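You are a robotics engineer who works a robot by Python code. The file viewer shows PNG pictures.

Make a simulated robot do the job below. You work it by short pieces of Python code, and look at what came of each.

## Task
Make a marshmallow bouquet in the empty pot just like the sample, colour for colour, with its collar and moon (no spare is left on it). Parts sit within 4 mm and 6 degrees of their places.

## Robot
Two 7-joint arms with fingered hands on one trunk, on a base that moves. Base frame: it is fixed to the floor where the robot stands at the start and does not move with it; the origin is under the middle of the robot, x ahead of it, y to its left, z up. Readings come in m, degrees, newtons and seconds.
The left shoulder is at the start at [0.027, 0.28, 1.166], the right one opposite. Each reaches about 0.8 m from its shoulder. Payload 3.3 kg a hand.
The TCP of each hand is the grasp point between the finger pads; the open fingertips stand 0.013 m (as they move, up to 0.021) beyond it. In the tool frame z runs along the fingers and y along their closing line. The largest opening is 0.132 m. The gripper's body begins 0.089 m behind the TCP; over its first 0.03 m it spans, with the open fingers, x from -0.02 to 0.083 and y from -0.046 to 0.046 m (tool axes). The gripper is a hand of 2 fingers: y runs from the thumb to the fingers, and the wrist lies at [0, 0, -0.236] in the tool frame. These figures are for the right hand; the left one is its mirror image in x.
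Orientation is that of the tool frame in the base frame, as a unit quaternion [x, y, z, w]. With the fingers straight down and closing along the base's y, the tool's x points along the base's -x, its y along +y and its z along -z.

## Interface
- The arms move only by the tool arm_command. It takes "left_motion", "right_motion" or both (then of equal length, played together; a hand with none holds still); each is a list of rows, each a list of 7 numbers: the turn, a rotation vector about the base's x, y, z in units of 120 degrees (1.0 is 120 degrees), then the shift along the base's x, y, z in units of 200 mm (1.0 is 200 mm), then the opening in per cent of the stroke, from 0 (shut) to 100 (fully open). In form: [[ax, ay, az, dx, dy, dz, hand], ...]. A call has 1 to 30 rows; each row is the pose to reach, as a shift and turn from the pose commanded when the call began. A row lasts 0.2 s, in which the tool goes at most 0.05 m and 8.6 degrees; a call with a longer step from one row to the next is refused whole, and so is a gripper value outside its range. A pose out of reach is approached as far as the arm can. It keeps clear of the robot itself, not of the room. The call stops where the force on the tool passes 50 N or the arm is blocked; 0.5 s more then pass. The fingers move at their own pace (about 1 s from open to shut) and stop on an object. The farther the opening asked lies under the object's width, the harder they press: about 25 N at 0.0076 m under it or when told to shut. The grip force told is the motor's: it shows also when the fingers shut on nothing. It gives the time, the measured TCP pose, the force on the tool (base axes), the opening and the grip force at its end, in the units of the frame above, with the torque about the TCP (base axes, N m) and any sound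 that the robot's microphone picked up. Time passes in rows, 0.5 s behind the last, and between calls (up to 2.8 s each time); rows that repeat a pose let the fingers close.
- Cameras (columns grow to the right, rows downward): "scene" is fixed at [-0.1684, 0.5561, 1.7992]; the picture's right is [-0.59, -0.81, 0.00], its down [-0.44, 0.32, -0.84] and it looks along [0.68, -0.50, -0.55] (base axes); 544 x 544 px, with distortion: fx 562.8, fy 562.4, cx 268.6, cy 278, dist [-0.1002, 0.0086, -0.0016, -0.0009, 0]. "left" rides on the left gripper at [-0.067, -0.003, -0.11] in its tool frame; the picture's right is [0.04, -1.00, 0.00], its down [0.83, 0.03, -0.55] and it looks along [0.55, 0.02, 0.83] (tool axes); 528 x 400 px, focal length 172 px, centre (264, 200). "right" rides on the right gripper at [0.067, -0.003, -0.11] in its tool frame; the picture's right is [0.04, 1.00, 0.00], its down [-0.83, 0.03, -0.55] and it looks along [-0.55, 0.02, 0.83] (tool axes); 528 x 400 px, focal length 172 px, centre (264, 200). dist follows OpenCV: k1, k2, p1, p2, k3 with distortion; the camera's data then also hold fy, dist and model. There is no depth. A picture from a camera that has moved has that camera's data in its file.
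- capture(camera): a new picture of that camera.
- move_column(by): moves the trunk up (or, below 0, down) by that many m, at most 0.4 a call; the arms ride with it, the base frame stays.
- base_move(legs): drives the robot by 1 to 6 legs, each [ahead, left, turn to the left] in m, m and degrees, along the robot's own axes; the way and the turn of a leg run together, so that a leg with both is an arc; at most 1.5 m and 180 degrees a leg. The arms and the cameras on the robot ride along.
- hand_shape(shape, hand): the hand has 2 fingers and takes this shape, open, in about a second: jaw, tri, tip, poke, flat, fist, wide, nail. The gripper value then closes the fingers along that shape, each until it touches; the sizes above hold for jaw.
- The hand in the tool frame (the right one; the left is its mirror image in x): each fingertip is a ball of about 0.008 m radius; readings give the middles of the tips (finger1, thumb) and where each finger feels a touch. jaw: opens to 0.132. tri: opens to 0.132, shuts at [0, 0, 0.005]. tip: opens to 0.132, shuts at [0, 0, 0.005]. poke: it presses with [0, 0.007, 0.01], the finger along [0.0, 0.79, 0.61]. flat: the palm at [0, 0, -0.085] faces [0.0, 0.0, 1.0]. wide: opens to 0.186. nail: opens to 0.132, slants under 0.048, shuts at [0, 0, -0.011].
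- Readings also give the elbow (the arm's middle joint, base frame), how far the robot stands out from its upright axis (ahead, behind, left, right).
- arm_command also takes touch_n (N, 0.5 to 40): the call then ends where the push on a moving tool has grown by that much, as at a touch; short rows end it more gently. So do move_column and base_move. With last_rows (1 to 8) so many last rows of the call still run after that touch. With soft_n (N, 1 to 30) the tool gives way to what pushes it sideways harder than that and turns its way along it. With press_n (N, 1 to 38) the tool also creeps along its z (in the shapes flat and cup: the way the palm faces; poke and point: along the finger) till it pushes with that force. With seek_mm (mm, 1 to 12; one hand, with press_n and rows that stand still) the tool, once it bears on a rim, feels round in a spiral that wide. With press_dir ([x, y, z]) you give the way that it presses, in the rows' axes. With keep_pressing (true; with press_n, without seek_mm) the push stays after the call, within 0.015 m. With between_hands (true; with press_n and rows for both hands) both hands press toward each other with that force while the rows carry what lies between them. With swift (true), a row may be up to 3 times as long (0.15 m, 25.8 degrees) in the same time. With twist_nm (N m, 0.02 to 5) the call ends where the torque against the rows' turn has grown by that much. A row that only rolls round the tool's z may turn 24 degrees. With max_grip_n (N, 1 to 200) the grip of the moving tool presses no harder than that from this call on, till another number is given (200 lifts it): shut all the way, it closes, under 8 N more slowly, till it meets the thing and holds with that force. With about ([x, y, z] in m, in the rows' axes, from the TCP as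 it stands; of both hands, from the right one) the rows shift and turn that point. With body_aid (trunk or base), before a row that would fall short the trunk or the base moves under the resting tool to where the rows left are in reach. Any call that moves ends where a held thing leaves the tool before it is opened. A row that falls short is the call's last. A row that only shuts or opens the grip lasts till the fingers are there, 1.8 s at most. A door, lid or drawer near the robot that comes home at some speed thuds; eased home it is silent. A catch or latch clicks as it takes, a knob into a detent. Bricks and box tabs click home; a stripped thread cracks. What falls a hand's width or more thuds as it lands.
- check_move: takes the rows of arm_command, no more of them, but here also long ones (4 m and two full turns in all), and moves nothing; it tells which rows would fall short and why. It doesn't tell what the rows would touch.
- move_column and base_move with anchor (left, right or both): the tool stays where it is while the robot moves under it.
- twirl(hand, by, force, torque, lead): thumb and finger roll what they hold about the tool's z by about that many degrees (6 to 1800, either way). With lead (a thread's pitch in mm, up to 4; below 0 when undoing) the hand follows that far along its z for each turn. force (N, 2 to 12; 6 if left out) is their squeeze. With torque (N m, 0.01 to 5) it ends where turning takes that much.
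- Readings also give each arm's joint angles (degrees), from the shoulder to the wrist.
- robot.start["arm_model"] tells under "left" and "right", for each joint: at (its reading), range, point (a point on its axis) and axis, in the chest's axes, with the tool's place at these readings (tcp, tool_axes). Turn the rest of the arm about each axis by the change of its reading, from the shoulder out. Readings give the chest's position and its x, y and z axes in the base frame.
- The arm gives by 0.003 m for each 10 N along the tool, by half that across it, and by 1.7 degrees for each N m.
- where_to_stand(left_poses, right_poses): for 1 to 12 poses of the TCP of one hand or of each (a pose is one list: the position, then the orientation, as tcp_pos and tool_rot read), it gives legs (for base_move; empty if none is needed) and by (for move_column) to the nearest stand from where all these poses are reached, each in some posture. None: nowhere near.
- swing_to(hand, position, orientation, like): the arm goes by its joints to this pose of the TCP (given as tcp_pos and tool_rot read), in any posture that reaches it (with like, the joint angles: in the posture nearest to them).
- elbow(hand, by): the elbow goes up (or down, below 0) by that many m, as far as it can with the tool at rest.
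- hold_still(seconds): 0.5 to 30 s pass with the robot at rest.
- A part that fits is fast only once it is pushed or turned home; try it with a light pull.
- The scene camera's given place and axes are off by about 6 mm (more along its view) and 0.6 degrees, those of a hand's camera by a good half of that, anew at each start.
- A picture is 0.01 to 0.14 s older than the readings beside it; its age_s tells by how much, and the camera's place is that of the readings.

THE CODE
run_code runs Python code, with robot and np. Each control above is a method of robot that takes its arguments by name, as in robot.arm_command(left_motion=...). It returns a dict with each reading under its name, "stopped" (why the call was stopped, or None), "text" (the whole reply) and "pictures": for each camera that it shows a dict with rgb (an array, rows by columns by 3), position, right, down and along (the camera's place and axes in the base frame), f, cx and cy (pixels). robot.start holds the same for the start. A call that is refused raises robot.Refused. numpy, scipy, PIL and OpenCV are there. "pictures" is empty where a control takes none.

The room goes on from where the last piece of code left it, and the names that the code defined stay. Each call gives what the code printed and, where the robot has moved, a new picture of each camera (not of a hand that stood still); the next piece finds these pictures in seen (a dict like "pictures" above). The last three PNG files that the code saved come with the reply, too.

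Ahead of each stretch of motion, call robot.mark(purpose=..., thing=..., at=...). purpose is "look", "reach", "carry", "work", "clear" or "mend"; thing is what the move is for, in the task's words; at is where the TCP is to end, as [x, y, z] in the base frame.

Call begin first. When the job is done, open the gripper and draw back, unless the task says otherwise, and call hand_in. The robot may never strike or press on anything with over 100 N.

Request:
begin()

```text
The code runs in /workdir/runs/start0.
t: 0.0
left_tcp_pos: [0.2803, 0.045, 1.1681]
left_tool_rot: [0.0, 1.0, 0.001, -0.001]
left_contact_force: [0.5, -0.2, -0.6]
left_wrist_torque: [-0.02, 0.01, 0.03]
left_opening: 0.132
left_gripper_force: 0.1
left_shape: jaw
left_fingertips: [[0.0004, 0.074, 0.0047], [0.0004, -0.0746, 0.0047]]
left_joint angles: [160.6, -2.9, -109.3, 88.4, -67.1, 69.0, -86.0]
left_elbow: [0.1407, 0.2405, 1.4312]
right_tcp_pos: [0.3061, -0.2727, 1.1175]
right_tool_rot: [0.0, 1.0, 0.001, 0.0]
right_contact_force: [-0.5, 0.5, -0.2]
right_wrist_torque: [0.01, -0.01, 0.03]
right_opening: 0.132
right_gripper_force: 0.0
right_shape: jaw
right_fingertips: [[-0.0001, 0.0742, 0.0053], [0.0003, -0.0737, 0.0048]]
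right_joint angles: [-21.9, 146.5, 60.2, 113.7, -81.5, 52.4, 69.5]
right_elbow: [0.1445, -0.4209, 1.394]
trunk travel left (down, up): [-0.447, 0.314]
robot x, y, heading: [0.0021, 0.0001, -0.2]
stands out: [0.371, 0.28, 0.335, 0.492]
chest position: [0.0101, -0.002, 1.1653]
chest axes: [[0.9993, 0.0, -0.0369], [0.0, 1.0, 0.0012], [0.0369, -0.0012, 0.9993]]
at 0 s; pictures: scene, right, left
```

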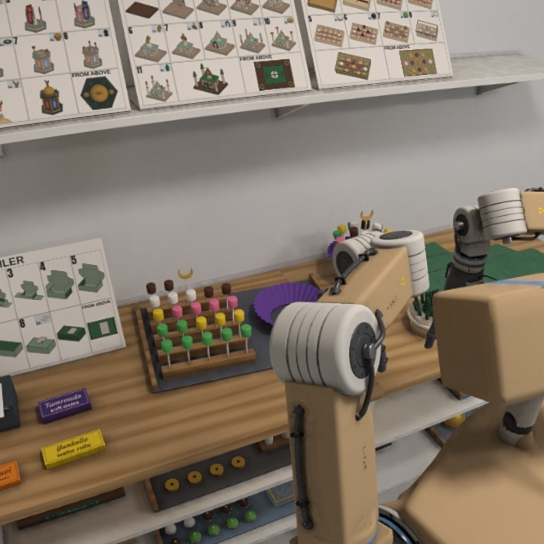

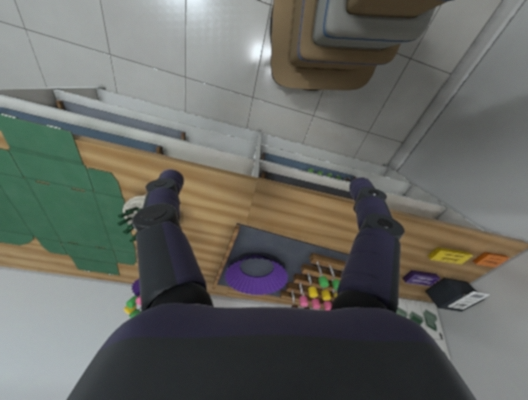

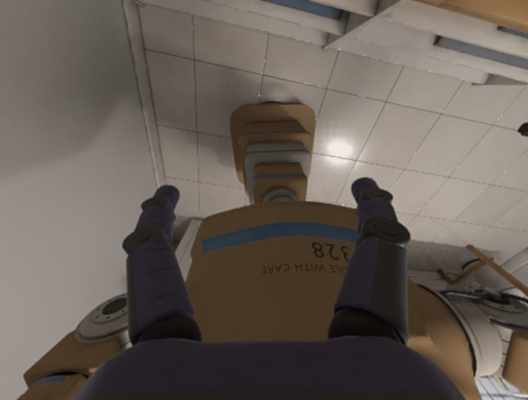

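```python
import cv2, numpy as np, os
from PIL import Image
print(robot.start.keys())
for k,v in robot.start['pictures'].items():
    print(k,{a:(b if a!='rgb' else b.shape) for a,b in v.items()})
print(robot.start['arm_model'])
def crop(img,x0,y0,x1,y1,s,name):
    c=img[y0:y1,x0:x1]
    c=cv2.resize(c,None,fx=s,fy=s,interpolation=cv2.INTER_CUBIC)
    Image.fromarray(c).save(name)
P0=robot.start['pictures']
crop(P0['scene']['rgb'],120,240,320,400,5,'a.png')
crop(P0['scene']['rgb'],300,190,500,350,5,'b.png')
crop(P0['right']['rgb'],100,170,380,330,4,'c.png')
print(os.getcwd(),os.listdir('.'))
```

```text
dict_keys(['stopped', 'text', 't', 'left_tcp_pos', 'left_tool_rot', 'left_contact_force', 'left_wrist_torque', 'left_opening', 'left_gripper_force', 'left_shape', 'left_fingertips', 'left_joint angles', 'left_elbow', 'right_tcp_pos', 'right_tool_rot', 'right_contact_force', 'right_wrist_torque', 'right_opening', 'right_gripper_force', 'right_shape', 'right_fingertips', 'right_joint angles', 'right_elbow', 'trunk travel left (down, up)', 'robot x, y, heading', 'stands out', 'chest position', 'chest axes', 'pictures', 'arm_model'])
scene {'position': array([-0.1684,  0.5561,  1.7992]), 'right': array([-0.5914, -0.8064,  0.    ]), 'down': array([-0.4409,  0.3233, -0.8373]), 'along': array([ 0.6752, -0.4952, -0.5467]), 'f': 562.8, 'cx': 268.6, 'cy': 278.0, 'fy': 562.4, 'dist': array([-0.1002,  0.0086, -0.0016, -0.0009,  0.    ]), 'model': 'radial', 'age_s': 0.12, 'rgb': (544, 544, 3)}
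right {'position': array([ 0.2374, -0.2747,  1.228 ]), 'right': array([-0.0398,  0.9992,  0.0026]), 'down': array([0.8329, 0.0317, 0.5525]), 'along': array([ 0.5519,  0.0242, -0.8335]), 'f': 172.4, 'cx': 264.0, 'cy': 200.0, 'age_s': 0.103, 'rgb': (400, 528, 3)}
left {'position': array([0.347 , 0.041 , 1.2765]), 'right': array([-4.140e-02, -9.992e-01, -3.000e-04]), 'down': array([-0.8317,  0.0343,  0.5541]), 'along': array([-0.5536,  0.0232, -0.8325]), 'f': 172.4, 'cx': 264.0, 'cy': 200.0, 'age_s': 0.126, 'rgb': (400, 528, 3)}
{'left': {'at': [160.61, -2.92, -109.26, 88.41, -67.06, 69.05, -86.02], 'range': [[-66.0, 170.0], [-23.0, 147.0], [-147.0, 147.0], [2.0, 144.0], [-84.0, 84.0], [-115.0, 115.0], [-172.0, 172.0]], 'point': [[0.0169, 0.2156, 0.0006], [0.0169, 0.2816, 0.0005], [0.0456, 0.2773, 0.0829], [0.121, 0.2404, 0.2708], [0.1904, 0.0528, 0.2725], [0.2573, 0.0482, 0.2498], [0.2594, 0.0481, 0.1948]], 'axis': [[0.0, -1.0, 0.0012], [-0.9442, 0.0004, 0.3294], [-0.329, 0.0498, -0.943], [0.8969, 0.329, -0.2956], [-0.3207, 0.0235, -0.9469], [0.0691, 0.9976, 0.0014], [-0.0384, 0.0013, 0.9993]], 'slides': [False, False, False, False, False, False, False], 'tcp': [0.2663, 0.0479, 0.0136], 'tool_axes': [[-0.9993, -0.0002, -0.0384], [-0.0002, 1.0, -0.0013], [0.0384, -0.0013, -0.9993]]}, 'right': {'at': [-21.87, 146.49, 60.22, 113.75, -81.47, 52.43, 69.47], 'range': [[-66.0, 170.0], [-23.0, 147.0], [-147.0, 147.0], [2.0, 144.0], [-84.0, 84.0], [-115.0, 115.0], [-172.0, 172.0]], 'point': [[0.0168, -0.2128, 0.0011], [0.0168, -0.2788, 0.0012], [0.0438, -0.327, 0.0689], [0.1248, -0.4188, 0.2343], [0.2312, -0.2497, 0.2428], [0.2854, -0.2694, 0.2017], [0.2875, -0.2695, 0.1468]], 'axis': [[0.0, -1.0, 0.0012], [-0.929, 0.0005, 0.3701], [0.3085, -0.5511, 0.7753], [-0.7048, 0.4149, 0.5754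], [0.5397, -0.2129, 0.8145], [0.3508, 0.9364, 0.0123], [0.0388, -0.0014, -0.9992]], 'slides': [False, False, False, False, False, False, False], 'tcp': [0.2946, -0.2698, -0.0345], 'tool_axes': [[-0.9992, 0.0004, -0.0388], [0.0005, 1.0, -0.0014], [0.0388, -0.0014, -0.9992]]}}
/workdir/runs/start0 ['now.json', '.link', '.new', 'a.png', '.mark', 'c.png', '.shown', 'printed.txt', 'pics', 'b.png']
at 0 s; pictures: a.png, b.png, c.png
```

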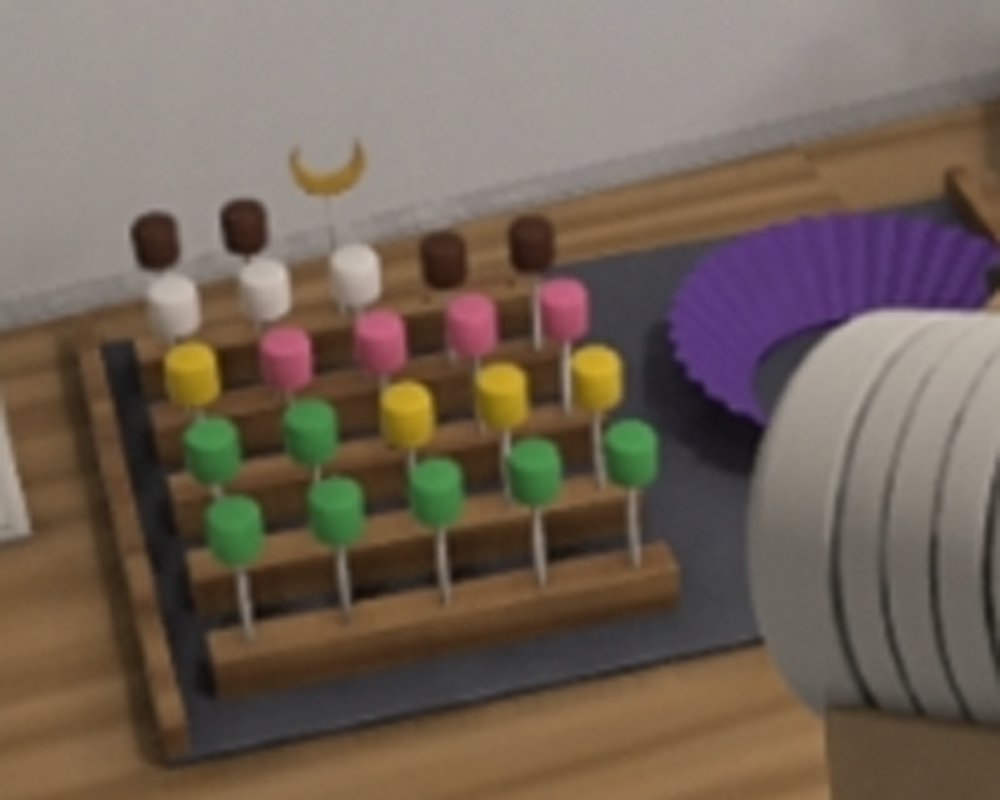

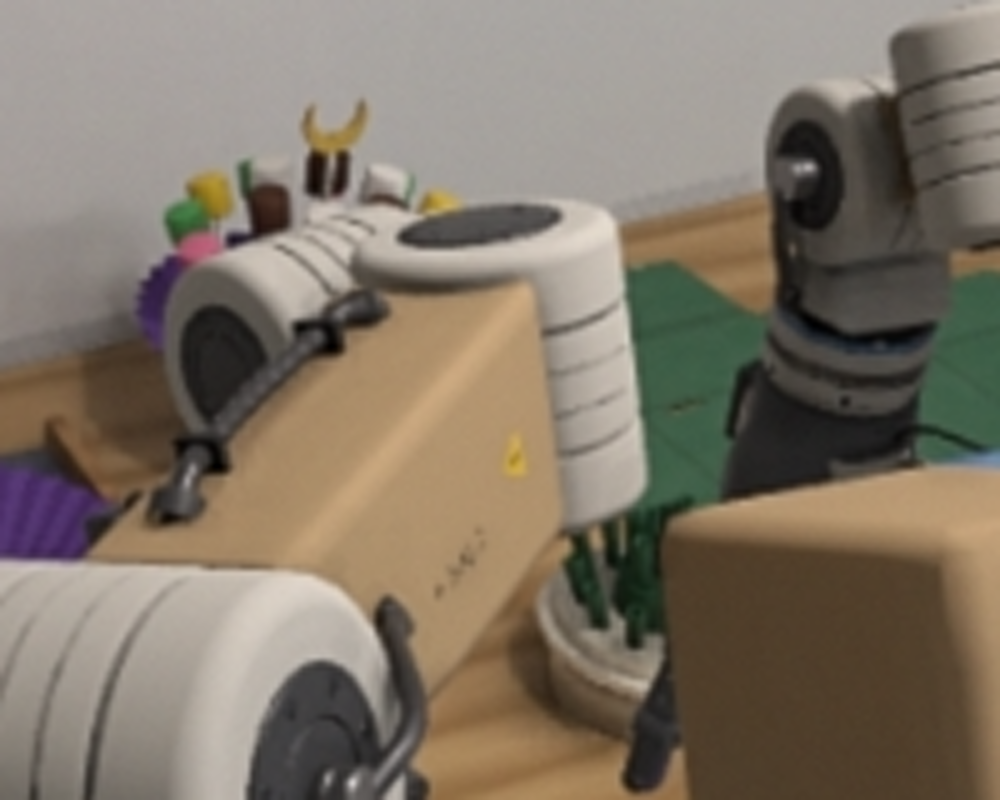

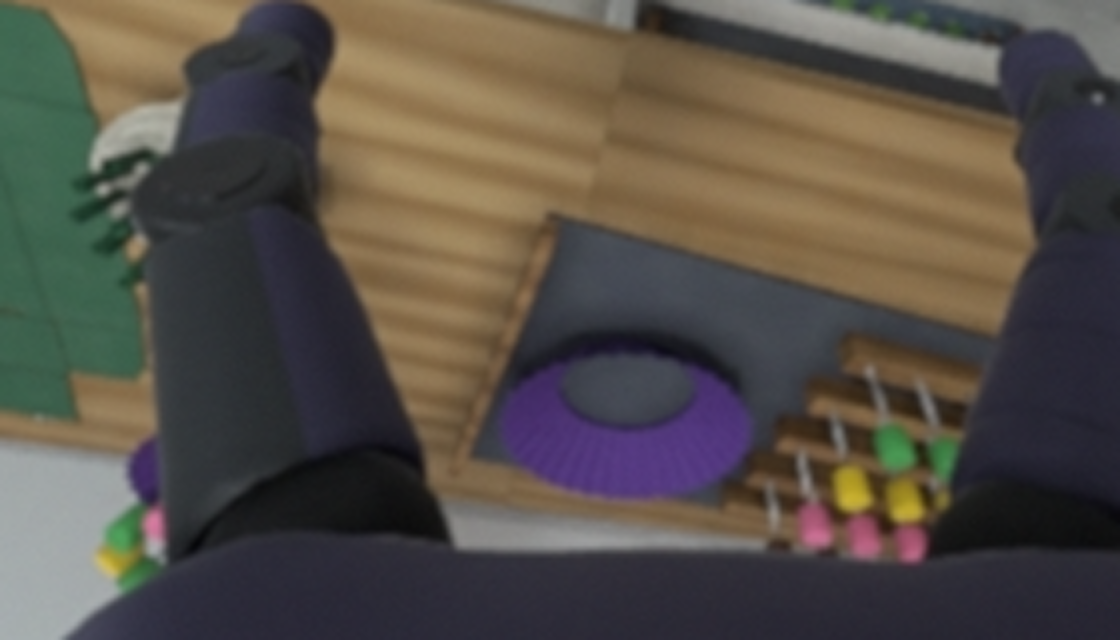

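```python
from scipy.spatial.transform import Rotation as R
from scipy.optimize import least_squares
np.set_printoptions(precision=4,suppress=True,linewidth=160)
def Kof(c): return np.array([[c['f'],0,c['cx']],[0,c.get('fy',c['f']),c['cy']],[0,0,1.]])
def ray(c,uv):
    uv=np.array(uv,float).reshape(1,1,2)
    d=c.get('dist',None)
    n=cv2.undistortPoints(uv,Kof(c),None if d is None else np.array(d,float))[0,0]
    v=n[0]*c['right']+n[1]*c['down']+c['along']
    return np.array(c['position']),v/np.linalg.norm(v)
def proj(c,P):
    P=np.atleast_2d(np.array(P,float))-c['position']
    X=np.stack([P@c['right'],P@c['down'],P@c['along']],1)
    x=X[:,0]/X[:,2];y=X[:,1]/X[:,2]
    d=c.get('dist',None)
    if d is not None:
        k1,k2,p1,p2,k3=d; r2=x*x+y*y; g=1+k1*r2+k2*r2**2+k3*r2**3
        x,y=x*g+2*p1*x*y+p2*(r2+2*x*x), y*g+p1*(r2+2*y*y)+2*p2*x*y
    return np.stack([c['f']*x+c['cx'],c.get('fy',c['f'])*y+c['cy']],1)
def tri(obs):
    A=np.zeros((3,3));b=np.zeros(3)
    for c,uv in obs:
        o,d=ray(c,uv);M=np.eye(3)-np.outer(d,d);A+=M;b+=M@o
    p=np.linalg.solve(A,b)
    return p,[np.round(proj(c,p)[0]-uv,1) for c,uv in obs]
def onz(c,uv,z):
    o,d=ray(c,uv);return o+d*(z-o[2])/d[2]
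S=P0['scene'];Rr=P0['right']
def s_(x,y): return (120+(x+.5)/5-.5,240+(y+.5)/5-.5)
def b_(x,y): return (300+(x+.5)/5-.5,190+(y+.5)/5-.5)
def r_(x,y): return (100+(x+.5)/4-.5,170+(y+.5)/4-.5)
print('green front right',tri([(S,s_(631,453)),(Rr,r_(894,447))]))
print('yellow',tri([(S,s_(597,380)),(Rr,r_(853,490))]))
print('pink',tri([(S,s_(563,310)),(Rr,r_(816,525))]))
print('stick foot',tri([(S,s_(636,566)),(Rr,r_(869,369))]))
print('tray corner',tri([(S,s_(955,170)),(Rr,r_(455,472))]))
for z in (0.8,0.85,0.9):
    print(z,onz(S,b_(620,690),z),onz(Rr,r_(160,170),z),onz(Rr,r_(630,385),z),onz(Rr,r_(640,35),z),onz(S,(0,525),z),onz(S,(280,445),z))
```

```text
green front right (array([ 0.7673, -0.0592,  0.9067]), [array([0.2, 1.4]), array([-0.2,  1.1])])
yellow (array([ 0.8307, -0.0804,  0.9068]), [array([0.1, 0.8]), array([-0.1,  0.7])])
pink (array([ 0.8961, -0.1016,  0.9048]), [array([0. , 0.9]), array([-0.2,  0.8])])
stick foot (array([ 0.7669, -0.0602,  0.8315]), [array([0.3, 1.2]), array([-0.1,  0.9])])
tray corner (array([ 0.9994, -0.4707,  0.8028]), [array([-0. ,  0.6]), array([-0.2,  0.5])])
0.8 [ 0.5897 -0.5545  0.8   ] [ 0.5809 -0.6478  0.8   ] [ 0.8368 -0.2771  0.8   ] [ 0.45   -0.2771  0.8   ] [0.654  0.6165 0.8   ] [0.4962 0.0368 0.8   ]
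0.85 [ 0.5518 -0.4989  0.85  ] [ 0.5407 -0.6043  0.85  ] [ 0.7668 -0.2768  0.85  ] [ 0.4251 -0.2768  0.85  ] [0.6128 0.6135 0.85  ] [0.4629 0.0627 0.85  ]
0.9 [ 0.5139 -0.4433  0.9   ] [ 0.5006 -0.5607  0.9   ] [ 0.6967 -0.2766  0.9   ] [ 0.4003 -0.2766  0.9   ] [0.5717 0.6105 0.9   ] [0.4297 0.0887 0.9   ]
at 0 s; pictures: none, as the robot has not moved
```

```python
heads={'G':[(234,530),(336,511),(436,492),(534,472),(631,453),(212,451),(310,432)],
'Y':[(407,415),(502,397),(597,380),(191,375)],'P':[(287,359),(380,342),(471,326),(563,310)],
'W':[(173,306),(264,290),(355,275)],'B':[(443,260),(531,244),(155,240),(243,226)]}
for k,v in heads.items():
    for uv in v: print(k,onz(S,s_(*uv),0.906))
print('moon',onz(S,s_(328,185),0.93),onz(S,s_(328,185),0.95))
print('sample collar edge',tri([(S,b_(200,220)),(Rr,r_(150,525))]))
for z in (0.95,1.0,1.05): print(z,onz(S,b_(333,140),z))
qd=[0,1,0,0]; qf=[1,0,0,0]
for name,poses in {'L all':[[0.57,-0.6,0.95]+qf,[0.77,-0.06,0.906]+qf,[1.08,0.07,0.906]+qf],
   'L near':[[0.57,-0.6,0.95]+qf,[0.77,-0.06,0.906]+qf,[0.9,0.1,0.906]+qf],
   'L far':[[1.08,0.07,0.906]+qf]}.items():
    try:
        r=robot.where_to_stand(left_poses=poses);print(name,r['text'])
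    except Exception as e: print(name,e)
for name,poses in {'R all':[[0.57,-0.6,0.95]+qd,[0.77,-0.06,0.906]+qd,[1.08,0.07,0.906]+qd],
   'R near':[[0.57,-0.6,0.95]+qd,[0.77,-0.06,0.906]+qd,[0.9,0.1,0.906]+qd],
   'R far':[[1.08,0.07,0.906]+qd]}.items():
    try:
        r=robot.where_to_stand(right_poses=poses);print(name,r['text'])
    except Exception as e: print(name,e)
crop(Rr['rgb'],0,0,528,400,2,'a.png')
crop(P0['left']['rgb'],0,0,528,400,2,'b.png')
crop(S['rgb'],0,0,544,544,2,'c.png')
```

```text
G [0.8377 0.1301 0.906 ]
G [0.821 0.082 0.906]
G [0.8046 0.0341 0.906 ]
G [ 0.7891 -0.0142  0.906 ]
G [ 0.773  -0.0624  0.906 ]
G [0.9003 0.1098 0.906 ]
G [0.8847 0.0615 0.906 ]
Y [0.8676 0.0136 0.906 ]
Y [ 0.8516 -0.0344  0.906 ]
Y [ 0.8346 -0.0828  0.906 ]
Y [0.965  0.0888 0.906 ]
P [0.9476 0.0406 0.906 ]
P [ 0.9317 -0.0074  0.906 ]
P [ 0.9153 -0.0547  0.906 ]
P [ 0.8984 -0.1031  0.906 ]
W [1.0278 0.0679 0.906 ]
W [1.0119 0.0201 0.906 ]
W [ 0.9948 -0.0279  0.906 ]
B [ 0.9785 -0.0752  0.906 ]
B [ 0.9628 -0.1237  0.906 ]
B [1.0925 0.0469 0.906 ]
B [ 1.0756 -0.0005  0.906 ]
moon [ 1.051  -0.0444  0.93  ] [ 1.0229 -0.0306  0.95  ]
sample collar edge (array([ 1.3894, -0.9965,  0.6482]), [array([ 4.8, -7.1]), array([ 6.6, -4.4])])
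0.95 [ 0.9845 -0.6913  0.95  ]
1.0 [ 0.9166 -0.6179  1.    ]
1.05 [ 0.8488 -0.5444  1.05  ]
L all legs: None
by: None
L near legs: [[0.225, -0.15, 0.0], [0.0, 0.0, -90.0]]
by: 0.0
L far legs: [[0.3, 0.225, 0.0], [0.0, 0.0, -90.0]]
by: 0.0
R all legs: None
by: None
R near legs: [[0.225, 0.0, 0.0], [0.0, 0.0, 60.0]]
by: 0.0
R far legs: [[0.3, 0.225, 0.0], [0.0, 0.0, 60.0]]
by: 0.0
at 0 s; pictures: scene, a.png, b.png, c.png
```

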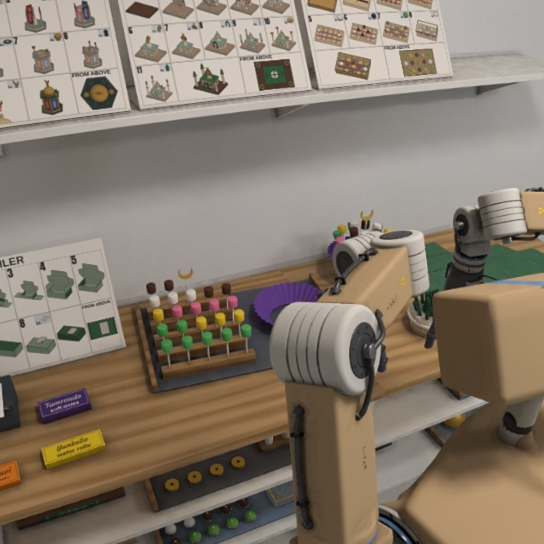

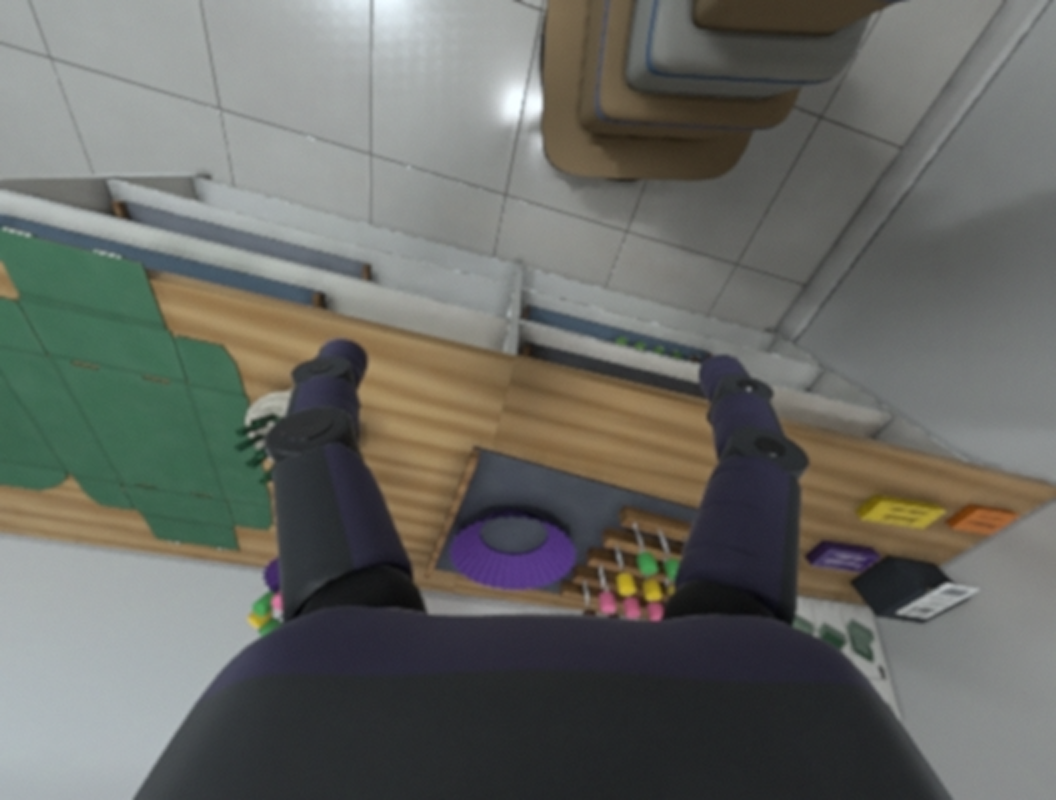

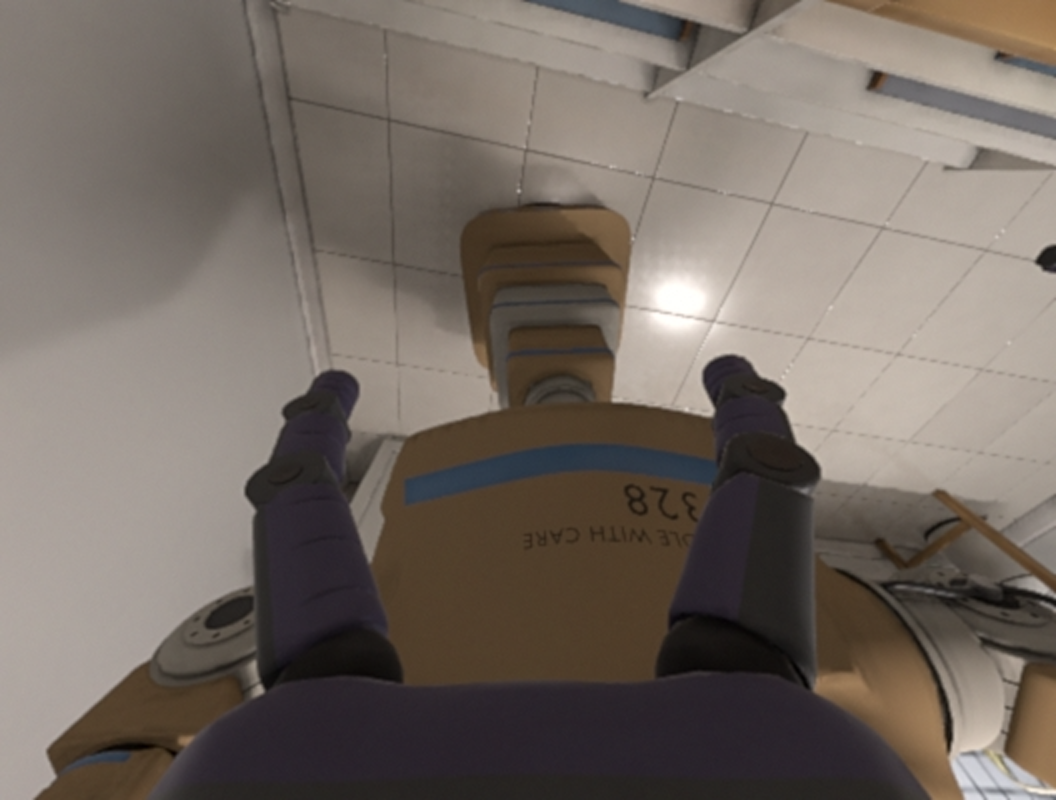

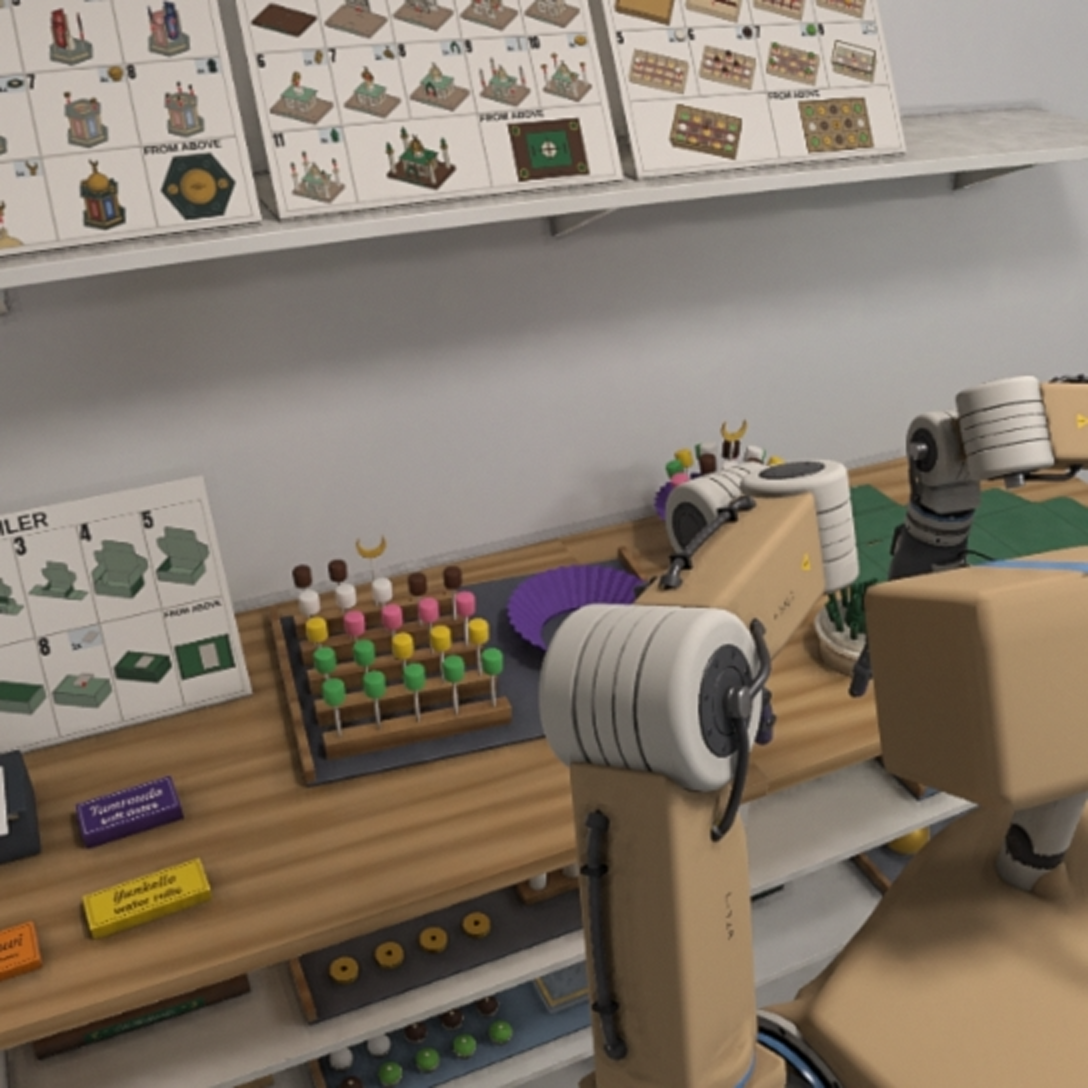

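```python
L0=P0['left']
h=lambda x,y:((x+.5)/2-.5,(y+.5)/2-.5)
zt=0.788
print('table front edge')
E=[onz(Rr,h(*p),zt) for p in [(150,272),(330,315),(515,357),(690,396),(890,442),(1054,487)]]+[onz(S,h(*p),zt) for p in [(0,1023),(540,858),(870,742)]]+[onz(L0,h(*p),zt) for p in [(830,0),(1050,62)]]
for e in E: print(e)
print('back edge')
B=[onz(S,h(*p),zt) for p in [(240,610),(600,530),(880,462)]]+[onz(Rr,h(*p),zt) for p in [(0,532),(270,562),(430,585),(860,604)]]
for e in B: print(e)
print('floor edge of the bench')
for p in [(205,175),(520,262),(775,330)]: print(onz(Rr,h(*p),0))
for p in [(275,8),(650,95),(975,165)]: print(onz(L0,h(*p),0))
print('base', tri([(Rr,h(555,170)),(L0,h(622,216))]), tri([(Rr,h(740,172)),(L0,h(468,220))]))
# wall plane & shelf
B=np.array(B[:3]); d=B[0]-B[2]; d/=np.linalg.norm(d); n=np.array([d[1],-d[0],0]); print('n',n,np.degrees(np.arctan2(n[1],n[0])),B@n, np.array(E)@n)
w=(B@n).mean()
def onplane(c,uv,n,w):
    o,dd=ray(c,uv);return o+dd*(w-o@n)/(dd@n)
for p in [(556,237),(955,188),(553,218),(955,173),(1030,105)]: print('wall',p,onplane(S,h(*p),n,w))
```

```text
table front edge
[ 0.3578 -0.7325  0.788 ]
[ 0.4041 -0.5277  0.788 ]
[ 0.4558 -0.2839  0.788 ]
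[ 0.5112 -0.0169  0.788 ]
[0.5888 0.3445 0.788 ]
[0.6833 0.7156 0.788 ]
[0.6969 0.6085 0.788 ]
[0.5572 0.0205 0.788 ]
[ 0.4568 -0.4487  0.788 ]
[ 0.4715 -0.2536  0.788 ]
[ 0.4181 -0.4989  0.788 ]
back edge
[1.2298 0.0996 0.788 ]
[ 1.0843 -0.4944  0.788 ]
[ 0.9597 -1.0815  0.788 ]
[ 0.8907 -1.3244  0.788 ]
[ 0.9789 -0.8165  0.788 ]
[ 1.0616 -0.4743  0.788 ]
[1.1134 0.5998 0.788 ]
floor edge of the bench
[ 0.2831 -1.2327  0.    ]
[ 0.4914 -0.29    0.    ]
[0.6965 0.677  0.    ]
[0.7166 0.6681 0.    ]
[ 0.5097 -0.3055  0.    ]
[ 0.3057 -1.3228  0.    ]
base (array([ 0.2326, -0.2082,  0.2165]), [array([-0.1,  0.4]), array([-0.2,  0.4])]) (array([0.2337, 0.2036, 0.2892]), [array([-2.2,  4. ]), array([-0.3,  3.5])])
n [ 0.9748 -0.2229  0.    ] -12.878172850445116 [1.1766 1.1673 1.1766] [0.5121 0.5116 0.5076 0.5021 0.4972 0.5066 0.5438 0.5386 0.5453 0.5162 0.5187]
wall (556, 237) [ 1.1092 -0.4138  1.3033]
wall (955, 188) [ 0.9439 -1.1369  1.305 ]
wall (553, 218) [ 1.1103 -0.409   1.3317]
wall (955, 173) [ 0.9452 -1.131   1.3309]
wall (1030, 105) [ 0.9134 -1.2701  1.4352]
at 0 s; pictures: none, as the robot has not moved
```

```python
import time
AM=robot.start['arm_model']
def rotm(a,t):
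    a=np.asarray(a,float);a=a/np.linalg.norm(a);K=np.array([[0,-a[2],a[1]],[a[2],0,-a[0]],[-a[1],a[0],0]])
    return np.eye(3)+np.sin(t)*K+(1-np.cos(t))*K@K
class Arm:
    def __init__(s,side):
        m=AM[side];s.at=np.array(m['at']);s.rng=np.array(m['range']);s.pt=np.array(m['point']);s.ax=np.array(m['axis']);s.ax/=np.linalg.norm(s.ax,axis=1)[:,None]
        s.tcp=np.array(m['tcp']);s.Rt=np.array(m['tool_axes']).T
    def fk(s,q):
        Rm=np.eye(3);t=np.zeros(3);pts=[];axs=[]
        for i in range(7):
            pts.append(Rm@s.pt[i]+t);axs.append(Rm@s.ax[i])
            Ri=rotm(s.ax[i],np.radians(q[i]-s.at[i]))
            t=Rm@(s.pt[i]-Ri@s.pt[i])+t;Rm=Rm@Ri
        return Rm@s.tcp+t,Rm@s.Rt,np.array(pts),np.array(axs)
    def ik(s,p,Rt,q0,marg=3,it=60):
        q=np.array(q0,float)
        for k in range(it):
            pp,RR,pts,axs=s.fk(q)
            e=np.r_[p-pp,0.25*R.from_matrix(Rt@RR.T).as_rotvec()]
            if np.linalg.norm(e)<2e-4: return q,True
            J=np.vstack([np.cross(axs,pp-pts).T,0.25*axs.T])
            act=np.ones(7)
            for _ in range(3):
                Ja=J*act
                dq=Ja.T@np.linalg.solve(Ja@Ja.T+2e-4*np.eye(6),e)
                bad=((q<=s.rng[:,0]+marg+1e-6)&(dq<0))|((q>=s.rng[:,1]-marg-1e-6)&(dq>0))
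                if not bad.any():break
                act[bad]=0
            dq=np.degrees(dq);m=np.abs(dq).max()
            if m>15:dq*=15/m
            q=np.clip(q+dq,s.rng[:,0]+marg,s.rng[:,1]-marg)
        return q,False
AL=Arm('left');AR=Arm('right')
print(AL.fk(np.zeros(7))[2],AL.fk(np.zeros(7))[0],AL.fk(np.zeros(7))[1],AL.fk(np.zeros(7))[3])
print(AR.fk(np.zeros(7))[2],AR.fk(np.zeros(7))[0],AR.fk(np.zeros(7))[1])
for e in (2,15,30,45,60,90):
    f=AL.fk([0,0,0,e,0,0,0]);print(e,np.linalg.norm(f[2][5]-f[2][1]))
# base outline
for p in [(462,240),(470,216),(490,209),(545,207),(610,209),(628,225),(630,250),(470,330),(622,330)]:
    print(p,onz(L0,h(*p),0.25))
for p in [(545,60),(545,140),(556,170),(580,178),(640,180),(715,179),(742,165),(752,135)]:
    print(p,onz(Rr,h(*p),0.25))
```

```text
[[ 0.0169  0.2156  0.0006]
 [ 0.0169  0.2816  0.0005]
 [ 0.0172  0.2815 -0.0868]
 [ 0.0461  0.2814 -0.2906]
 [ 0.0183  0.2811 -0.4887]
 [ 0.0184  0.281  -0.5595]
 [ 0.0186  0.281  -0.6145]] [ 0.0191  0.2808 -0.7958] [[ 0.0001  1.      0.0025]
 [ 1.     -0.     -0.0012]
 [-0.0012  0.0025 -1.    ]] [[ 0.     -1.      0.0012]
 [ 1.      0.      0.0028]
 [-0.0027  0.0012  1.    ]
 [ 0.0001 -1.      0.0012]
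 [ 1.      0.0001  0.0026]
 [ 0.     -1.      0.0012]
 [-0.0025  0.0012  1.    ]]
[[ 0.0168 -0.2128  0.0011]
 [ 0.0168 -0.2788  0.0012]
 [ 0.0171 -0.2789 -0.0862]
 [ 0.0459 -0.2791 -0.2899]
 [ 0.0181 -0.2794 -0.4879]
 [ 0.0183 -0.2796 -0.5588]
 [ 0.0185 -0.2796 -0.6137]] [ 0.0189 -0.2799 -0.7951] [[ 0.0001  1.      0.0026]
 [ 1.     -0.0002 -0.0013]
 [-0.0013  0.0025 -0.9999]]
2 0.5609205135520315
15 0.5626408029917754
30 0.5556548284117375
45 0.5391771912383777
60 0.5134913355683214
90 0.43641591602774504
(462, 240) [0.1978 0.2292 0.25  ]
(470, 216) [0.2547 0.1996 0.25  ]
(490, 209) [0.2686 0.1452 0.25  ]
(545, 207) [0.2673 0.0016 0.25  ]
(610, 209) [ 0.2557 -0.1679  0.25  ]
(628, 225) [ 0.216  -0.2193  0.25  ]
(630, 250) [ 0.1533 -0.2322  0.25  ]
(470, 330) [-0.0617  0.2426  0.25  ]
(622, 330) [-0.0814 -0.2355  0.25  ]
(545, 60) [ 0.0441 -0.2458  0.25  ]
(545, 140) [ 0.1754 -0.2371  0.25  ]
(556, 170) [ 0.2308 -0.2074  0.25  ]
(580, 178) [ 0.2444 -0.1489  0.25  ]
(640, 180) [ 0.2427 -0.005   0.25  ]
(715, 179) [0.2335 0.1738 0.25  ]
(742, 165) [0.2037 0.2277 0.25  ]
(752, 135) [0.1478 0.229  0.25  ]
at 0 s; pictures: none, as the robot has not moved
```

```python
crop(S['rgb'],200,60,400,160,5,'a.png')
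nT=np.array([0.9748,-0.2229,0]);tT=np.array([0.2229,0.9748,0]);ez=np.array([0,0,1.])
MT=np.stack([nT,tT,ez],1)  # table->base
def T(p): return MT.T@np.asarray(p,float)
for p in [(0,283),(300,243),(620,200),(900,170),(1087,150)]:
    print(p,T(onz(S,h(*p),1.33)))
for p in [(940,495),(1050,585),(880,542),(400,437),(815,540)]: print(p,onz(L0,h(*p),0))
for p in [(780,335),(1050,20)]: print('left wall',T(onz(Rr,h(*p),0)))
for k,v in heads.items():
    print(k,[tuple(np.round(T(onz(S,s_(*uv),0.906))[:2],3)) for uv in v])
```

```text
(0, 283) [1.2247 0.5941 1.33  ]
(300, 243) [1.213  0.2066 1.33  ]
(620, 200) [ 1.2259 -0.2854  1.33  ]
(900, 170) [ 1.223  -0.8147  1.33  ]
(1087, 150) [ 1.2355 -1.2699  1.33  ]
(940, 495) [-1.2106 -2.1332  0.    ]
(1050, 585) [-2.1782 -3.4562  0.    ]
(880, 542) [-1.6289 -2.0281  0.    ]
(400, 437) [-0.6861  0.6996  0.    ]
(815, 540) [-1.5922 -1.6227  0.    ]
left wall [0.5404 0.8465 0.    ]
left wall [-0.3482  0.9518  0.    ]
G [(np.float64(0.788), np.float64(0.314)), (np.float64(0.782), np.float64(0.263)), (np.float64(0.777), np.float64(0.213)), (np.float64(0.772), np.float64(0.162)), (np.float64(0.767), np.float64(0.111)), (np.float64(0.853), np.float64(0.308)), (np.float64(0.849), np.float64(0.257))]
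Y [(np.float64(0.843), np.float64(0.207)), (np.float64(0.838), np.float64(0.156)), (np.float64(0.832), np.float64(0.105)), (np.float64(0.921), np.float64(0.302))]
P [(np.float64(0.915), np.float64(0.251)), (np.float64(0.91), np.float64(0.2)), (np.float64(0.904), np.float64(0.151)), (np.float64(0.899), np.float64(0.1))]
W [(np.float64(0.987), np.float64(0.295)), (np.float64(0.982), np.float64(0.245)), (np.float64(0.976), np.float64(0.195))]
B [(np.float64(0.971), np.float64(0.145)), (np.float64(0.966), np.float64(0.094)), (np.float64(1.055), np.float64(0.289)), (np.float64(1.049), np.float64(0.239))]
at 0 s; pictures: a.png
```

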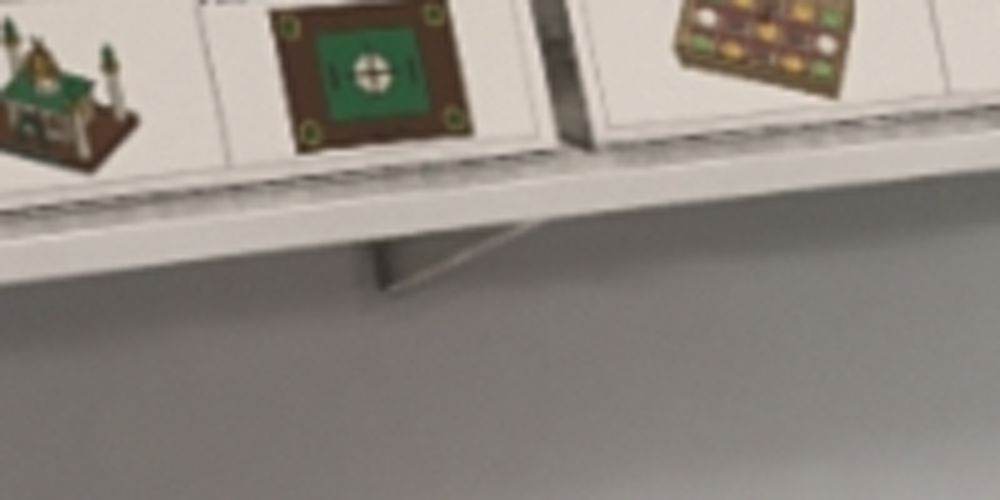

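```python
def chest_of(u,v,hd,zc):
    # hd: heading relative to the bench normal
    Rc=MT@rotm(ez,np.radians(hd)); return MT@np.array([u,v,zc])+Rc@np.array([0.008,0,0]),Rc
def frame(z,xh):
    z=np.array(z,float);z/=np.linalg.norm(z);x=np.array(xh,float);x=x-z*(x@z);x/=np.linalg.norm(x);return np.stack([x,np.cross(z,x),z],1)
seedsL=[[40,30,0,70,0,-80,0],[0,60,-40,60,0,-70,0],[-40,50,60,50,0,-70,0],[60,50,-60,70,60,-70,0],[20,40,60,60,-30,-70,0]]
def feas(ch,p,zdir,arm=AL,seeds=seedsL):
    pc,Rc=ch
    pl=Rc.T@(p-pc);zl=Rc.T@zdir
    for s in seeds:
        q=np.array(s,float)
        _,R0,_,_=arm.fk(q)
        qq,ok=arm.ik(pl,frame(zl,R0[:,0]),q,it=40)
        if ok and qq[1]<88: return qq
    return None
potT=np.array([0.689,-0.458,0])
def tubepose(az,r,z,tilt,back=0):
    a=np.radians(az);t=np.radians(tilt);d=np.array([np.cos(a)*np.sin(t),np.sin(a)*np.sin(t),np.cos(t)])
    p=potT+np.array([r*np.cos(a),r*np.sin(a),z])+back*d
    return MT@p,-(MT@d)
t0=time.time()
for zc in (1.25,1.35,1.43):
  for v0 in (-0.18,-0.12,-0.05):
    ch=chest_of(0.265,v0,-90,zc)
    o=''.join('1' if all(feas(ch,*tubepose(az,0.09,0.96,28,b)) is not None for b in (0,0.06)) else '.' for az in range(0,360,30))
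    pk={k:''.join('1' if all(feas(ch,onz(S,s_(*uv),0.906)+ez*dz,-ez) is not None for dz in (0,0.08)) else '.' for uv in v) for k,v in heads.items()}
    print(zc,v0,o,pk,round(time.time()-t0))
```

```text
1.25 -0.18 ............ {'G': '.......', 'Y': '....', 'P': '....', 'W': '...', 'B': '....'} 9
1.25 -0.12 ............ {'G': '.......', 'Y': '....', 'P': '....', 'W': '...', 'B': '....'} 18
1.25 -0.05 ..1......... {'G': '.......', 'Y': '....', 'P': '....', 'W': '...', 'B': '....'} 26
1.35 -0.18 .11......... {'G': '..1....', 'Y': '....', 'P': '..1.', 'W': '...', 'B': '.1..'} 35
1.35 -0.12 111.....1..1 {'G': '.......', 'Y': '....', 'P': '.1..', 'W': '...', 'B': '11..'} 43
1.35 -0.05 1.11...1.... {'G': '.....1.', 'Y': '....', 'P': '1...', 'W': '..1', 'B': '1...'} 51
1.43 -0.18 1111.....111 {'G': '..111..', 'Y': '.11.', 'P': '...1', 'W': '...', 'B': '....'} 57
1.43 -0.12 1.11....1... {'G': '.1111..', 'Y': '111.', 'P': '..11', 'W': '...', 'B': '.1..'} 62
1.43 -0.05 .11111.1.... {'G': '11111.1', 'Y': '111.', 'P': '.111', 'W': '...', 'B': '11..'} 67
at 0 s; pictures: none, as the robot has not moved
```

```python
ch=chest_of(0.265,-0.12,-90,1.35)
p=onz(S,s_(631,453),0.906);pl=ch[1].T@(p-ch[0]);print(pl)
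q=np.array(seedsL[1],float);R0=AL.fk(q)[1];print(R0,np.linalg.det(R0))
for it in (5,10,20,40,80):
    qq,ok=AL.ik(pl,frame(-ez,R0[:,0]),q,it=it);f=AL.fk(qq);print(qq,ok,f[0]-pl,f[1][:,2])
```

```text
[-0.2395  0.5024 -0.444 ]
[[ 0.641   0.7561 -0.1321]
 [ 0.3838 -0.1666  0.9083]
 [ 0.6647 -0.6329 -0.397 ]] 1.0000767787890008
[-63.      70.2907  18.3763 106.6148 -21.6966 -66.228   24.5106] False [0.393  0.2055 0.0274] [ 0.1046  0.7424 -0.6617]
[-63.      11.0652  58.6912 122.9917 -44.8948 -51.8637 -26.062 ] False [0.227  0.1233 0.0252] [ 0.0677  0.5245 -0.8487]
[-63.      -5.0445  86.7204  92.1678 -81.     -27.1349 -64.2681] False [-0.0007 -0.     -0.0169] [-0.0031  0.0647 -0.9979]
[-63.      -5.0445  86.7204  92.1678 -81.     -27.1349 -64.2681] False [-0.0007 -0.     -0.0169] [-0.0031  0.0647 -0.9979]
[-63.      -5.0445  86.7204  92.1678 -81.     -27.1349 -64.2681] False [-0.0007 -0.     -0.0169] [-0.0031  0.0647 -0.9979]
at 0 s; pictures: none, as the robot has not moved
```

```python
def bfk(arm,Q):
    N=len(Q);Rm=np.tile(np.eye(3),(N,1,1));t=np.zeros((N,3));pts=np.zeros((N,7,3));axs=np.zeros((N,7,3))
    A=np.radians(Q-arm.at)
    for i in range(7):
        a=arm.ax[i];K=np.array([[0,-a[2],a[1]],[a[2],0,-a[0]],[-a[1],a[0],0]])
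        pts[:,i]=Rm@arm.pt[i]+t;axs[:,i]=Rm@a
        Ri=np.eye(3)+np.sin(A[:,i])[:,None,None]*K+(1-np.cos(A[:,i]))[:,None,None]*(K@K)
        Rm=Rm@Ri;t=pts[:,i]-Rm@arm.pt[i]
    return Rm@arm.tcp+t,Rm@arm.Rt,pts,axs
def bik(arm,P,Z,Q,X=None,marg=4,it=50):
    Q=Q.copy();lo=arm.rng[:,0]+marg;hi=arm.rng[:,1]-marg
    for k in range(it+1):
        pp,RR,pts,axs=bfk(arm,Q)
        z=RR[:,:,2]
        if X is None:
            c=np.cross(z,Z);s=np.linalg.norm(c,axis=1);an=np.arctan2(s,(z*Z).sum(1));w=c*(an/np.maximum(s,1e-9))[:,None]
            Jw=axs-(axs*z[:,None]).sum(2)[:,:,None]*z[:,None]
        else:
            Rt=np.stack([X,np.cross(Z,X),Z],2);w=R.from_matrix(Rt@RR.transpose(0,2,1)).as_rotvec();Jw=axs
        e=np.concatenate([P-pp,0.25*w],1)
        if k==it:break
        J=np.concatenate([np.cross(axs,pp[:,None]-pts),0.25*Jw],2).transpose(0,2,1)
        act=np.ones_like(Q)
        for _ in range(2):
            Ja=J*act[:,None]
            dq=(Ja.transpose(0,2,1)@np.linalg.solve(Ja@Ja.transpose(0,2,1)+1e-4*np.eye(6),e[:,:,None]))[:,:,0]
            act[((Q<=lo+1e-6)&(dq<0))|((Q>=hi-1e-6)&(dq>0))]=0
        dq=np.degrees(dq);m=np.abs(dq).max(1);dq*=np.minimum(1,15/np.maximum(m,1e-9))[:,None]
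        Q=np.clip(Q+dq,lo,hi)
    return Q,np.linalg.norm(e,axis=1)<7e-4,pts
rs=np.random.RandomState(0)
def allsol(arm,ch,poses,ns=24,X=None,it=40):
    pc,Rc=ch
    P=np.array([Rc.T@(p-pc) for p,z in poses]);Z=np.array([Rc.T@z for p,z in poses])
    n=len(P);Q=rs.uniform(arm.rng[:,0],arm.rng[:,1],(n*ns,7));Q[:,3]=rs.uniform(30,100,n*ns);Q[:,4]*=.7;Q[:,5]*=.8
    Xl=None if X is None else np.repeat(np.array([Rc.T@x for x in X]),ns,0)
    Q,ok,pts=bik(arm,np.repeat(P,ns,0),np.repeat(Z,ns,0),Q,Xl,it=it)
    return Q.reshape(n,ns,7),ok.reshape(n,ns),pts.reshape(n,ns,7,3)
HP={k:[onz(S,s_(*uv),0.906) for uv in v] for k,v in heads.items()}
t0=time.time()
for zc in (1.1,1.2,1.3,1.4):
  for v0 in (-0.18,-0.1,0.0):
    ch=chest_of(0.265,v0,-90,zc)
    poses=[tubepose(az,0.09,0.96,28,0.03) for az in range(0,360,30)]+[(p+ez*0.04,-ez) for k in HP for p in HP[k]]
    Q,ok,pts=allsol(AL,ch,poses,ns=30)
    def cl(i):
        a=(ok[i]&(Q[i,:,5]<0)).any();b=(ok[i]&(Q[i,:,5]>=0)).any()
        return 'B' if a and b else 'n' if a else 'p' if b else '.'
    s=''.join(cl(i) for i in range(len(poses)))
    print(zc,v0,s[:12],'G',s[12:19],'Y',s[19:23],'P',s[23:27],'W',s[27:30],'B',s[30:],round(time.time()-t0))
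```

```text
1.1 -0.18 ppp...p.p..p G ....... Y .... P .np. W ... B .p.. 1
1.1 -0.1 ppp..pp....p G .....n. Y .... P Bp.p W ..B B pp.. 1
1.1 0.0 .ppppp...... G ...pp.. Y .ppp P .ppp W npp B pp.. 2
1.2 -0.18 ppp...ppp..p G ..ppp.. Y pp.. P .np. W ... B np.. 2
1.2 -0.1 ppp...p..... G .pp..np Y p... P Bpp. W ..B B pp.. 3
1.2 0.0 nppnnpp..... G p..ppp. Y pppp P pppp W nBp B pp.. 4
1.3 -0.18 ppp...ppp... G ..ppB.. Y Bpp. P .nBp W ... B nB.. 4
1.3 -0.1 ppB..npp...n G pppnnnB Y pBB. P .Bpp W ..n B Bp.. 5
1.3 0.0 .pBnnnpn.... G pBnnnpp Y BBBB P pppB W nBp B pp.. 6
1.4 -0.18 ppnn..nppnnn G ..BBB.. Y .BB. P ..BB W ... B .B.. 6
1.4 -0.1 BpnnnnBpn... G .BBBn.B Y BBB. P .BBB W ... B BB.. 7
1.4 0.0 .BBnnnB..... G BBnnnBB Y BBnB P BBBB W .BB B BB.. 7
at 0 s; pictures: none, as the robot has not moved
```

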